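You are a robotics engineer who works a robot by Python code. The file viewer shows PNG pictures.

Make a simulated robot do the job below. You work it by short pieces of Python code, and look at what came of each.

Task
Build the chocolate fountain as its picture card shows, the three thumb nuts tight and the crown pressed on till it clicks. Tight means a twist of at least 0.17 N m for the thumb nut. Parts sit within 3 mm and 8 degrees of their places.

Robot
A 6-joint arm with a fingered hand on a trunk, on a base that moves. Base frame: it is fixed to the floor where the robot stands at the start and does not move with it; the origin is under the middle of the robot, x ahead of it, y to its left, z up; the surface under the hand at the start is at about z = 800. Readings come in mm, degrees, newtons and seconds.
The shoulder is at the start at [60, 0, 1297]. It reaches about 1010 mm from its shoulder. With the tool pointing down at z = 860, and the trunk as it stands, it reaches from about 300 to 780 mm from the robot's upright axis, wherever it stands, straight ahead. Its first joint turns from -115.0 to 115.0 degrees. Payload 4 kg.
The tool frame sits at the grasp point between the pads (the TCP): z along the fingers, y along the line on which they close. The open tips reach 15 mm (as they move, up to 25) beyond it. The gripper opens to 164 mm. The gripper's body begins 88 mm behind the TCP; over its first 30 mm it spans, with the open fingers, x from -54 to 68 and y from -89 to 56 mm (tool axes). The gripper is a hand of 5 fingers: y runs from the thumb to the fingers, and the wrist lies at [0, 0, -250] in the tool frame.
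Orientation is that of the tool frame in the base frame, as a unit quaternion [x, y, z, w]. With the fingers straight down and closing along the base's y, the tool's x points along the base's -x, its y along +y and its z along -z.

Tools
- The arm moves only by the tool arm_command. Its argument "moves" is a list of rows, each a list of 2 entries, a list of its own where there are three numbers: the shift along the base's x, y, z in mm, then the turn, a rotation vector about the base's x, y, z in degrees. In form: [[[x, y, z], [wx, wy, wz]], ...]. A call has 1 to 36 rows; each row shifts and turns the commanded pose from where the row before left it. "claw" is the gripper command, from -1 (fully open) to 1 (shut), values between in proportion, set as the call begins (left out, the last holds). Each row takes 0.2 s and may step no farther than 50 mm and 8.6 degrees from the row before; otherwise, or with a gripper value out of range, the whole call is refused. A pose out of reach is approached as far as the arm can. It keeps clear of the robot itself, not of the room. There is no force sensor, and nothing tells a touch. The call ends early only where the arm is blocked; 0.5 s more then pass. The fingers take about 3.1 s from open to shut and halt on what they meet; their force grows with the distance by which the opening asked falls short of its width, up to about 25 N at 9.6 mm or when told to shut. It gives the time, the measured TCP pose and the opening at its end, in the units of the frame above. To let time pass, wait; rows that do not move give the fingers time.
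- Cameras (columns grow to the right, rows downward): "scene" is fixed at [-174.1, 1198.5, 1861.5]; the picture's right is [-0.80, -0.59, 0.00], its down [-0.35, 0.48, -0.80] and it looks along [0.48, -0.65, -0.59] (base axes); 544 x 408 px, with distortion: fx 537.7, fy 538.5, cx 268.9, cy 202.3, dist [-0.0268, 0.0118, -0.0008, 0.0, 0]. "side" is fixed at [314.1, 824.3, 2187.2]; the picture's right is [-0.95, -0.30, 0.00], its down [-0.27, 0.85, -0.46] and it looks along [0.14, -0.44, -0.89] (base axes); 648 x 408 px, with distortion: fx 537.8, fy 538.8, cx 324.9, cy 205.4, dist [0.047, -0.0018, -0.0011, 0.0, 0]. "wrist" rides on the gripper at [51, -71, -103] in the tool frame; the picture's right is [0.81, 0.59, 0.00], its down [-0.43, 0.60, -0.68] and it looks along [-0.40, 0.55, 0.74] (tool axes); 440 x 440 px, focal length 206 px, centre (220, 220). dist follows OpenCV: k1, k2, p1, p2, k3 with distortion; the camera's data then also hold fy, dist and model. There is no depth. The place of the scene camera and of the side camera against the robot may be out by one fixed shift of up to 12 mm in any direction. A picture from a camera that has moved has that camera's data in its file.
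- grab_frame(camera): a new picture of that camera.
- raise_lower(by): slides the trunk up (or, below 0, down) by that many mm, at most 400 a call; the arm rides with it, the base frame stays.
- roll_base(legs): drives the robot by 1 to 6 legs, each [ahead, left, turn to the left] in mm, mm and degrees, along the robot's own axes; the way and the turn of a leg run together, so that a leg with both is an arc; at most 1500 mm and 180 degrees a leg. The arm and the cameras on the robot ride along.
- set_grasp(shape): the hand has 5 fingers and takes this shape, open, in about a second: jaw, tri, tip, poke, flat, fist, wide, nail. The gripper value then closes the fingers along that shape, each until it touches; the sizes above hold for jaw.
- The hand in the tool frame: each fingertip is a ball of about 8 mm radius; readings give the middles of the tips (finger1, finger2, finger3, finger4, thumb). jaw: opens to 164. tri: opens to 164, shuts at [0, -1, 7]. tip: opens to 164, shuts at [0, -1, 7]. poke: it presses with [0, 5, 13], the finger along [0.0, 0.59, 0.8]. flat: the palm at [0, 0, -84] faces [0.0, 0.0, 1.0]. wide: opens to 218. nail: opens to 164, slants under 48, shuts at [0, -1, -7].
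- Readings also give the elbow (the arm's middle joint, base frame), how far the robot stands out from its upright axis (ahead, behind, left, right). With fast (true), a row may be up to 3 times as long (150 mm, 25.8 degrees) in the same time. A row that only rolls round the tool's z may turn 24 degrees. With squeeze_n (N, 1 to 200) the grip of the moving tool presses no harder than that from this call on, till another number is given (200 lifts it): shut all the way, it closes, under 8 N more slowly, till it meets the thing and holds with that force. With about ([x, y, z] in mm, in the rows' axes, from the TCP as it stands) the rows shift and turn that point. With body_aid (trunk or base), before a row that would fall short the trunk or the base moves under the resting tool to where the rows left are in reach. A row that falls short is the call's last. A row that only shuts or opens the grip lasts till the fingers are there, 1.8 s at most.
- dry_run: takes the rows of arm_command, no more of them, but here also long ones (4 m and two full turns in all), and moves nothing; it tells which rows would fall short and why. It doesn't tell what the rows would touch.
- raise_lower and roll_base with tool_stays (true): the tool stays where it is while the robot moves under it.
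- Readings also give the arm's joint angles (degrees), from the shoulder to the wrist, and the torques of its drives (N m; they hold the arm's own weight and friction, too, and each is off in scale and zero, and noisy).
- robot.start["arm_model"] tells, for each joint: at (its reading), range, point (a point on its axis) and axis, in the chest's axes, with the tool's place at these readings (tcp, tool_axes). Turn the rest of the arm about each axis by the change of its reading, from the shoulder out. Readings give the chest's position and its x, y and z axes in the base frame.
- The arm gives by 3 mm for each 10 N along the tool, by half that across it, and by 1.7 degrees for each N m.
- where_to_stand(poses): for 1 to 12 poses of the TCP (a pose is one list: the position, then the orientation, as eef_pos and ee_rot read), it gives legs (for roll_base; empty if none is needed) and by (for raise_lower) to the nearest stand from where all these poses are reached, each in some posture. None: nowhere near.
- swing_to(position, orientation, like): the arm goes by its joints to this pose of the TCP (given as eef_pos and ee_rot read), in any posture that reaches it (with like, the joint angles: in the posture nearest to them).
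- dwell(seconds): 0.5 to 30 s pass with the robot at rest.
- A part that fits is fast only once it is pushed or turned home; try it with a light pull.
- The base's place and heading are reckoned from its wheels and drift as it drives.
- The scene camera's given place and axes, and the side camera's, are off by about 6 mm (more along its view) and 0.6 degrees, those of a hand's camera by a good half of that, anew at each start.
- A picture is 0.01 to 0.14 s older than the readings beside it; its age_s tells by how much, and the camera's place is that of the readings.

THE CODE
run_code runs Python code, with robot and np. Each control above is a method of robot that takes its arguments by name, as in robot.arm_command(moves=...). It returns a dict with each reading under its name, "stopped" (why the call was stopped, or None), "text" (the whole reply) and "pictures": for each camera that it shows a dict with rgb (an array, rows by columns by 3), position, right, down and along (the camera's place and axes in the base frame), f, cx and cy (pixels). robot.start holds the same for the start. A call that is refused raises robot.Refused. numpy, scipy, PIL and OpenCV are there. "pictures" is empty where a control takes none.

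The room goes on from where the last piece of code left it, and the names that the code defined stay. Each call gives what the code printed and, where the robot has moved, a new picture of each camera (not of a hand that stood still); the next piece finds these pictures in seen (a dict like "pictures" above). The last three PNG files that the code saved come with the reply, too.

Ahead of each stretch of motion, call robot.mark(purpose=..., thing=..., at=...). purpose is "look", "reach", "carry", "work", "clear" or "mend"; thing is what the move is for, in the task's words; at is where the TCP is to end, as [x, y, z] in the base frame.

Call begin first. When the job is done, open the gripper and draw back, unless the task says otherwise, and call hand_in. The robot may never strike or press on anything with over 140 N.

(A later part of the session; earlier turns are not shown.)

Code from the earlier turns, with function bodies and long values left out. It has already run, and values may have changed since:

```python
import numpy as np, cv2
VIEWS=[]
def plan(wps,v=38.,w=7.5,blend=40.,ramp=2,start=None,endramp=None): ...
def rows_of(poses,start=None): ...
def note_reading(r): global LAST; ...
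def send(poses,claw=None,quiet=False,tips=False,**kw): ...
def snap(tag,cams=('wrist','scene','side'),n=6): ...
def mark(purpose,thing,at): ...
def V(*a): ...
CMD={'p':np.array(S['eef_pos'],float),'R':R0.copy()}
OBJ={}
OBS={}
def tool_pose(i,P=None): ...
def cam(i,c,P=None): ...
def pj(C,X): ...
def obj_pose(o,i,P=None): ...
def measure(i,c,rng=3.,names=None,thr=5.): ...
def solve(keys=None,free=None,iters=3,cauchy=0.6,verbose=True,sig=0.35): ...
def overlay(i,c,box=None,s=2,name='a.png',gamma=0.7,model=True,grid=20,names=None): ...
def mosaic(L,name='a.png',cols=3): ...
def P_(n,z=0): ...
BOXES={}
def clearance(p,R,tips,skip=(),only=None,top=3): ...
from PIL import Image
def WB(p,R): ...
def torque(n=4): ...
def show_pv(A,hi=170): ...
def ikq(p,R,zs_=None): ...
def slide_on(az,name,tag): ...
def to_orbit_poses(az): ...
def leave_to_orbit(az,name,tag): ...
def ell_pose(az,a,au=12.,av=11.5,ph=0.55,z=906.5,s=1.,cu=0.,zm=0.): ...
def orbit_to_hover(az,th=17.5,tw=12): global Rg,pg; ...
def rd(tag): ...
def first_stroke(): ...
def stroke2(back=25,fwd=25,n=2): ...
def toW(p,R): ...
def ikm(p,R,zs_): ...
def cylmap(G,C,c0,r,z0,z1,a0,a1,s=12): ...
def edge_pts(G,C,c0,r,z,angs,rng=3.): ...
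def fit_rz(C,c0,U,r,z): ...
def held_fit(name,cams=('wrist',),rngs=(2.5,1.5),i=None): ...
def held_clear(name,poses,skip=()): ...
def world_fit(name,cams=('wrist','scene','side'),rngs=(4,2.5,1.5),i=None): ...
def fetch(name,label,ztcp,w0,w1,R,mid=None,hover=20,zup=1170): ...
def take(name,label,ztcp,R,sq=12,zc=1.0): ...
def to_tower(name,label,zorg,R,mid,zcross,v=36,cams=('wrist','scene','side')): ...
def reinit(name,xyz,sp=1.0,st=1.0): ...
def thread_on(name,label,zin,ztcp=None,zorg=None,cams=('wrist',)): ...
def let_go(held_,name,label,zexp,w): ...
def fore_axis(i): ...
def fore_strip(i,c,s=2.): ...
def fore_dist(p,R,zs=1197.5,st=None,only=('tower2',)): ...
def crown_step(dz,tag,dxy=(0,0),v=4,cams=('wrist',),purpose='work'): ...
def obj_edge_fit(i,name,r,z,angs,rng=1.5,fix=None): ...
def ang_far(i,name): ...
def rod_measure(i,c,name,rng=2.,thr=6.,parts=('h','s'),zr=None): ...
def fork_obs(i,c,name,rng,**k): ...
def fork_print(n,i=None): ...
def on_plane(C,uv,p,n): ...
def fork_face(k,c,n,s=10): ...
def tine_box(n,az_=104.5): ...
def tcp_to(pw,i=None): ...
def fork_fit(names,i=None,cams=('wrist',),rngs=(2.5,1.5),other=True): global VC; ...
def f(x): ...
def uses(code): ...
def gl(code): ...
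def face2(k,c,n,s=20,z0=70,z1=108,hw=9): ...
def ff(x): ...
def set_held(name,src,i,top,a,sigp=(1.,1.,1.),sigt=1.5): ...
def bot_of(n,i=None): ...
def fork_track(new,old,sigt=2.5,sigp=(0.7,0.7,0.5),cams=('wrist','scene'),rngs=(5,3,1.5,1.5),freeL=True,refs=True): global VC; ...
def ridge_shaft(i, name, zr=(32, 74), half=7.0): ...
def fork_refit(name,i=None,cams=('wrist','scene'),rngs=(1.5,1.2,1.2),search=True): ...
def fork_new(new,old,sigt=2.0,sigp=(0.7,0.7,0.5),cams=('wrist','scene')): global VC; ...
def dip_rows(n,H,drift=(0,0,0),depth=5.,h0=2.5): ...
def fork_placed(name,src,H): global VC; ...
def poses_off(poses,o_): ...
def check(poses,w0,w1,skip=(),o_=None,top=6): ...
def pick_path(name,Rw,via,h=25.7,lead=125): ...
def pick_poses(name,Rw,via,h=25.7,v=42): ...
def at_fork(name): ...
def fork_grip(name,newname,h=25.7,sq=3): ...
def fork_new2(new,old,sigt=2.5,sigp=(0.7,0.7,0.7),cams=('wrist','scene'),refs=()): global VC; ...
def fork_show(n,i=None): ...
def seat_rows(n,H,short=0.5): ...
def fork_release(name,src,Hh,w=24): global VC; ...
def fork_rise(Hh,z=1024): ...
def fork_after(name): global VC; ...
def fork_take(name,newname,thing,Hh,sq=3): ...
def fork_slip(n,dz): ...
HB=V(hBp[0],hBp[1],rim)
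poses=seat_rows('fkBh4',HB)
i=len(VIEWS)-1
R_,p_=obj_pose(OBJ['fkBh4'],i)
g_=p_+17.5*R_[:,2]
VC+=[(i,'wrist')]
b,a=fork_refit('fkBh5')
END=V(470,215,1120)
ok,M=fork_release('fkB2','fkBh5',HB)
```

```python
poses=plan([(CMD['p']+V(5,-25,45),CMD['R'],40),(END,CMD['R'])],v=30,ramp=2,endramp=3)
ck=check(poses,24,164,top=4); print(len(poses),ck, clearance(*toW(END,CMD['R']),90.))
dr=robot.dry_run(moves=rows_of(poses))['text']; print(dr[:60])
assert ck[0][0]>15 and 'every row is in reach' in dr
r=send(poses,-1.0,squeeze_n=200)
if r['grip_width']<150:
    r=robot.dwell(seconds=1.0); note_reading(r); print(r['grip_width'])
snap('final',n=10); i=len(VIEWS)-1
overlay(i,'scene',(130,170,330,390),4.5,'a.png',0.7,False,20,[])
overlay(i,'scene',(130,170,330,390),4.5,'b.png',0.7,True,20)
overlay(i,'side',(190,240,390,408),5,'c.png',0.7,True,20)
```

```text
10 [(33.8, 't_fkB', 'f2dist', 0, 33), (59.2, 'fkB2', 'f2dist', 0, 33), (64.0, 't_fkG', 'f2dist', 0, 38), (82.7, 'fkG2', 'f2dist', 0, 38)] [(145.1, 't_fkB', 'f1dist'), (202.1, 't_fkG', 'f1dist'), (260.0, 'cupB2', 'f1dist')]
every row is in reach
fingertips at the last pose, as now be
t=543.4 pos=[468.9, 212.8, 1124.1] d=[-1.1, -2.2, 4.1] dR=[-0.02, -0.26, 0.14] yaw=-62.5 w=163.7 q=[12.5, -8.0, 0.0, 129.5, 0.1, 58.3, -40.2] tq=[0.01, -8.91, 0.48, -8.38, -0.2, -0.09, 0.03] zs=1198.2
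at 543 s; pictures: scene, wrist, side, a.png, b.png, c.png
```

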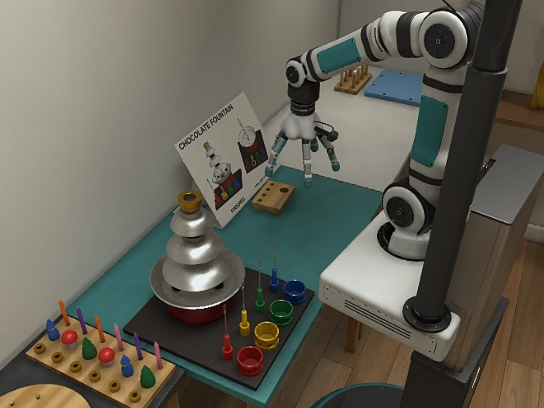

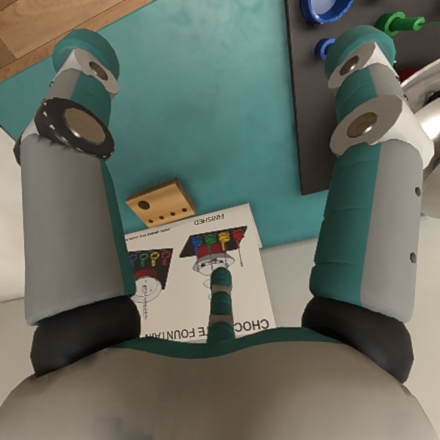

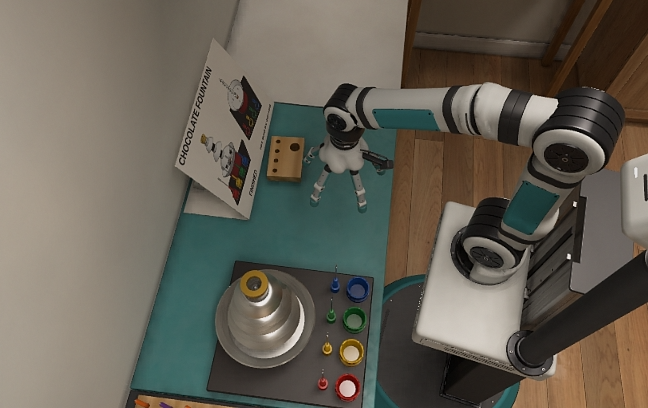

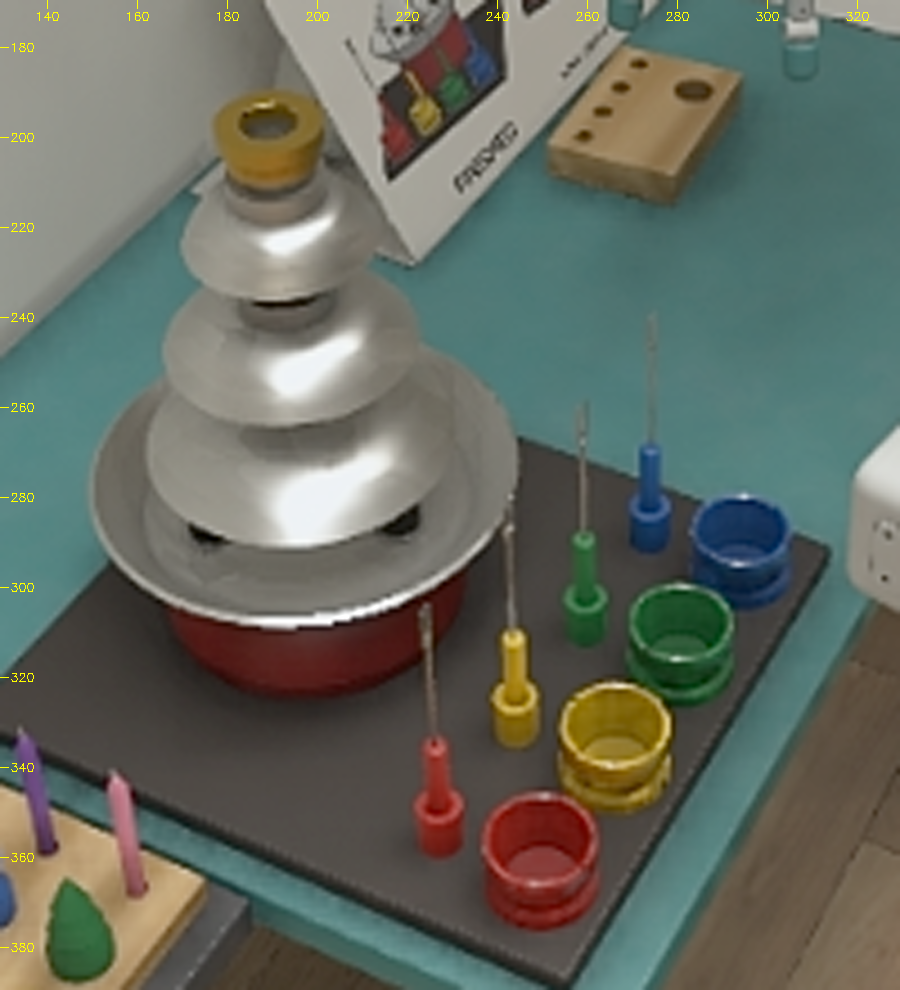

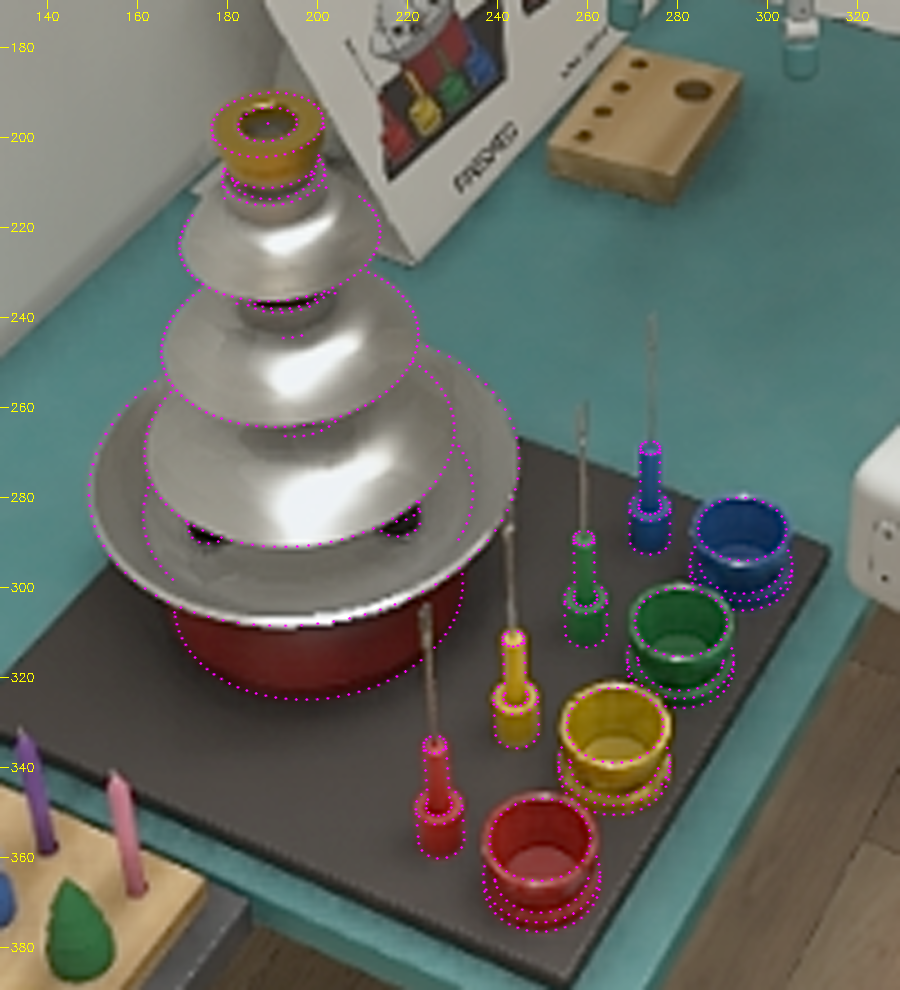

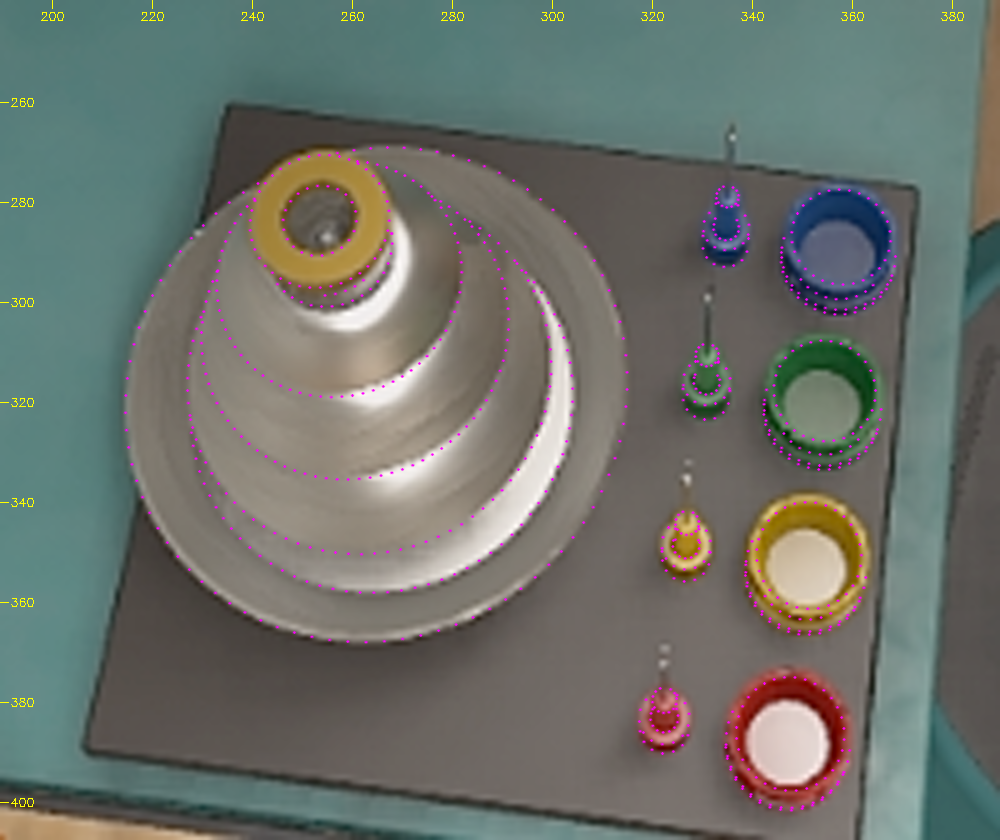

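```python
NF=['fkY2','fkG2','fkR2','fkB2']
for n in NF:
    ks=[k for k in range(OBJ[n]['v0']+1,len(VIEWS)) if k in (189,190,191,193,197,198,199,201,205,206,207,209,210) or k==i]
    for k in ks:
        if (k,'wrist') in VC: fork_obs(k,'wrist',n,1.5)
    for c in ('scene','side'): fork_obs(i,c,n,1.5)
    solve([kk for kk in OBS if kk[2]==n],free=lambda m:m.split('.')[0]==n,verbose=False)
    R_,p_=obj_pose(OBJ[n],i); print(n,'off holder',(p_[:2]-P_('h'+n[2])[:2]).round(2),'top z',p_[2].round(2),'tilt',np.degrees(R_[:2,2]).round(2))
c0,Rb,h=BOXES['card']
def card_face(k,s=3.0,ua=(-217,30),va=(-151,151)):
    C=cam(k,'wrist'); A,B_=np.meshgrid(np.arange(ua[0],ua[1],1/s),np.arange(va[1],va[0],-1/s))
    u=pj(C,c0+A.ravel()[:,None]*Rb[:,0]+B_.ravel()[:,None]*Rb[:,1]).reshape(*A.shape,2).astype(np.float32); d=VIEWS[k]['wrist']; G=np.asarray(d.get('f32',d['rgb']),np.float32)
    return (np.clip(cv2.remap(G,u[...,0],u[...,1],cv2.INTER_LANCZOS4)/255,0,1)**0.7*255).astype(np.uint8)
Image.fromarray(np.hstack([card_face(188),card_face(196)])).save('a.png')
A=np.asarray(VIEWS[0]['scene']['rgb']); B_=np.asarray(VIEWS[i]['scene']['rgb'])
Image.fromarray(np.hstack([A,B_])).resize((1850,694),Image.LANCZOS).save('b.png')
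```

```text
fkY2 off holder [-0.37  0.08] top z 890.51 tilt [ 0.04 -0.05]
fkG2 off holder [0.14 0.15] top z 890.81 tilt [0.14 0.03]
fkR2 off holder [-0.22 -0.05] top z 891.76 tilt [-0.04  0.08]
fkB2 off holder [ 0.24 -0.44] top z 890.53 tilt [-0.3  0.1]
at 543 s; pictures: a.png, b.png
```

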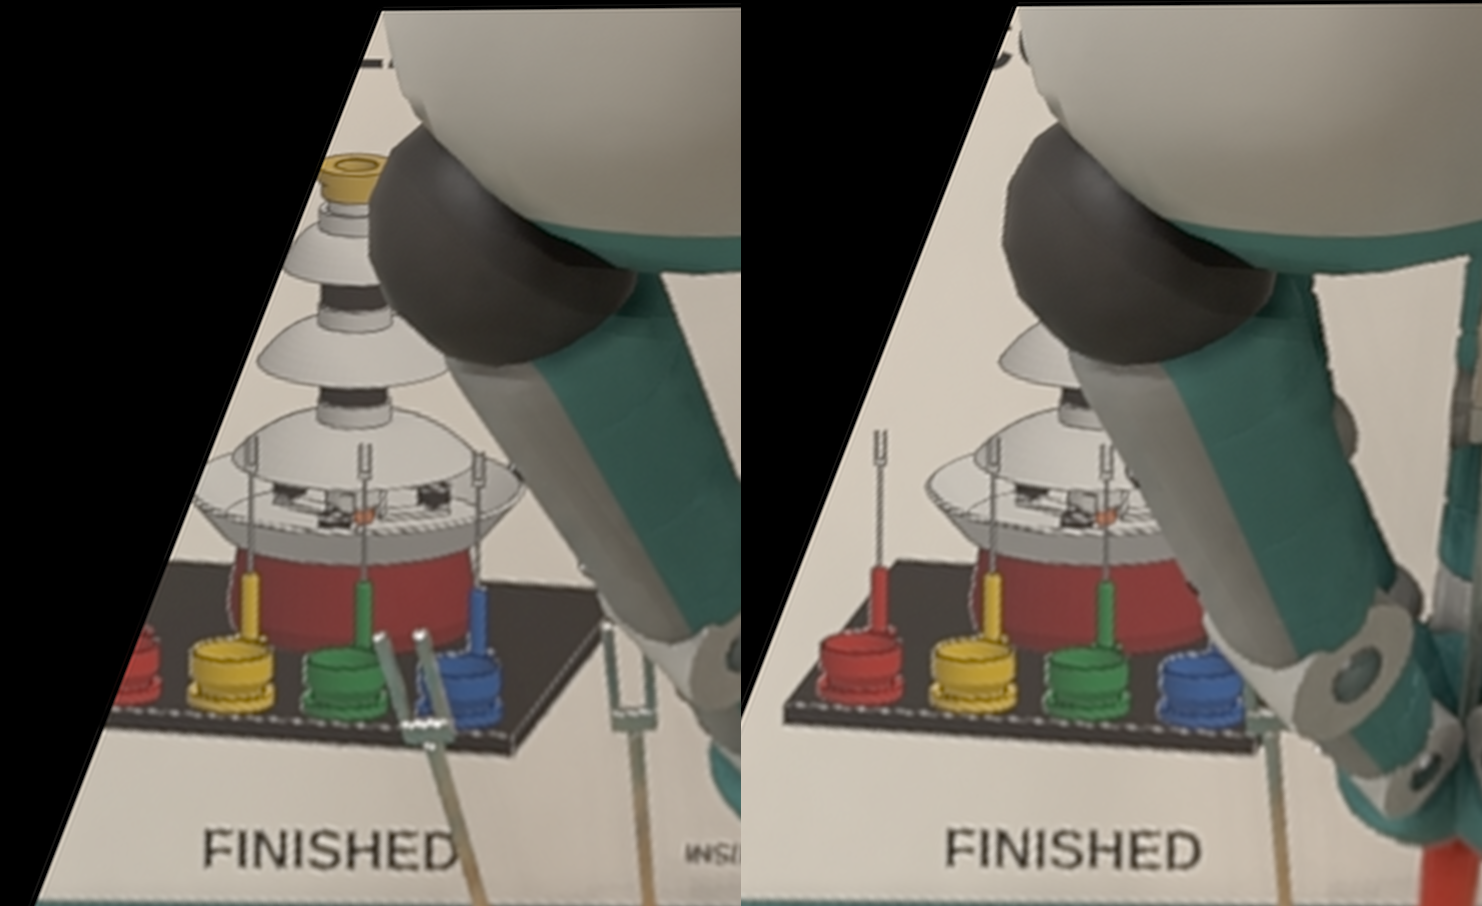

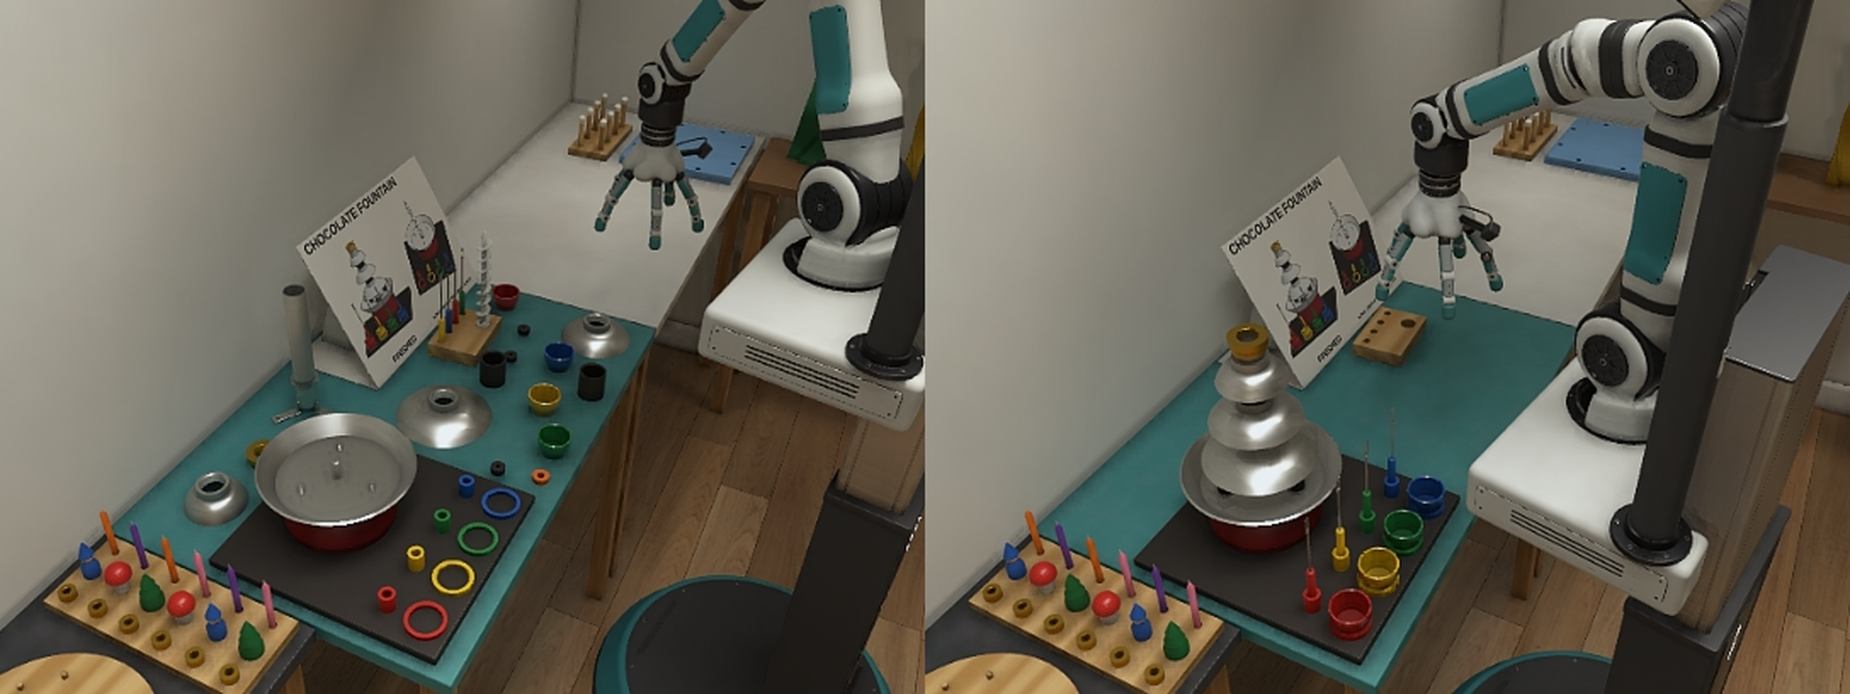

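```python
def tine_score(k,n,azs,zs=np.arange(83,99,1.),d=3.0):
    C=cam(k,'wrist'); R_,p_=obj_pose(OBJ[n],k); G=np.sqrt(np.clip(np.asarray(VIEWS[k]['wrist'].get('f32',VIEWS[k]['wrist']['rgb']),np.float32),1,None))
    return C,R_,p_,G
LL=[]
for n,ks in (('fkY2',(183,184,189,190,193,199)),('fkG2',(192,193,201,205,206,209)),('fkR2',(200,201)),('fkB2',(208,209))):
    for k in ks:
        C=cam(k,'wrist'); R_,p_=obj_pose(OBJ[n],k); u=pj(C,p_+90*R_[:,2])[0]
        if 5<u[0]<435 and 5<u[1]<435: LL.append(face2(k,'wrist',n,s=14))
mosaic(LL,'a.png',7)
d_=P_('hR')-P_('hB'); print(np.degrees(np.arctan2(d_[1],d_[0])))
```

```text
99.97597726300424
at 543 s; pictures: a.png
```

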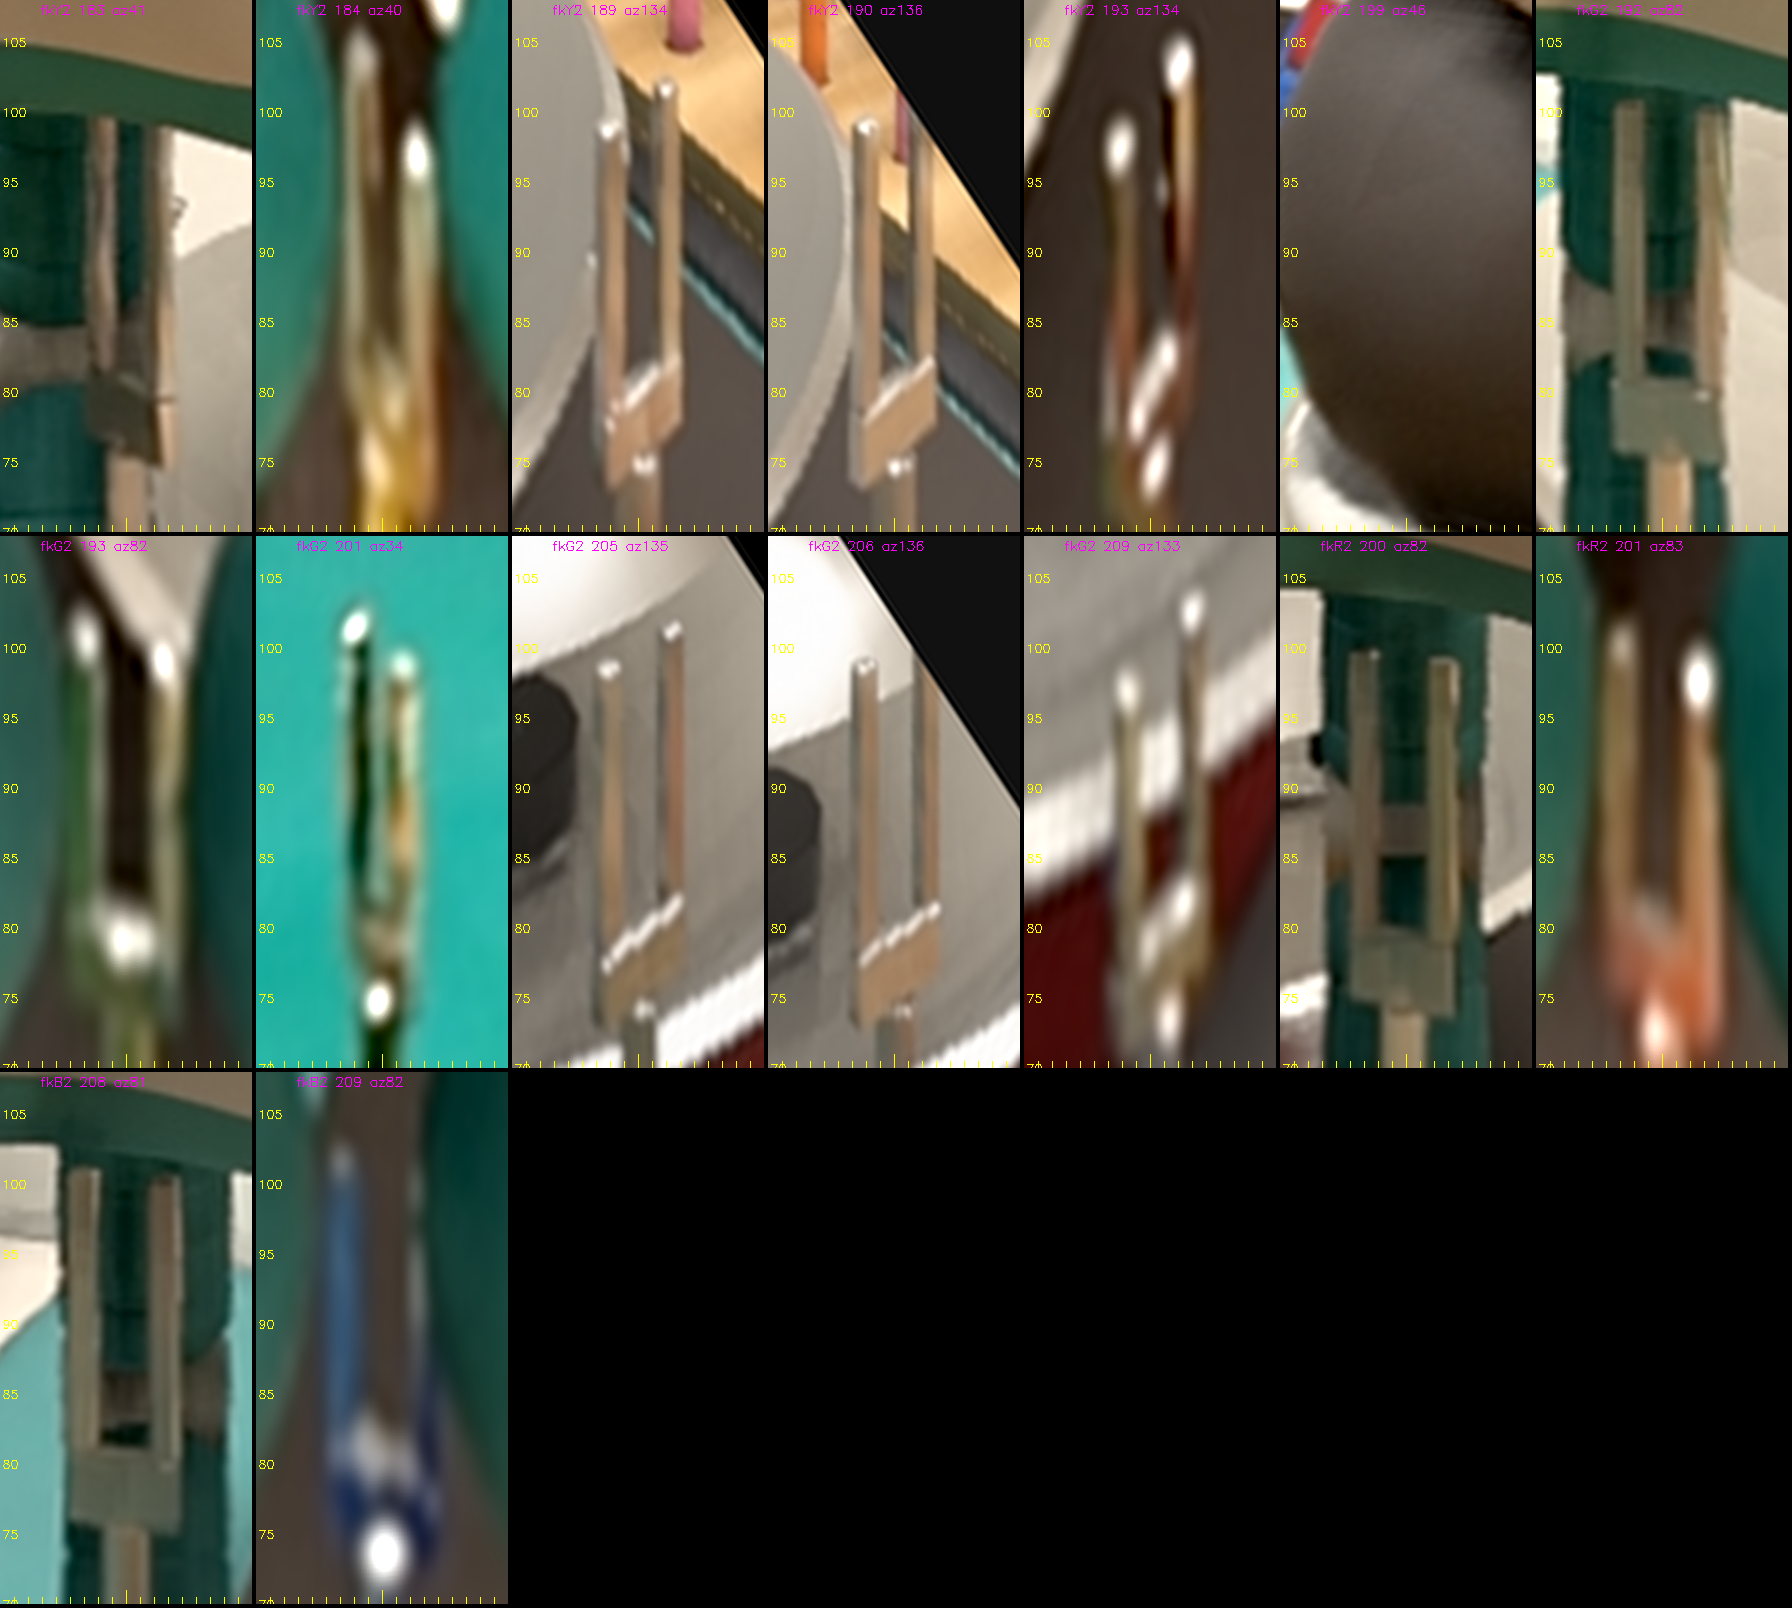

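Request:
hand_in()

```text
Handed in.
```

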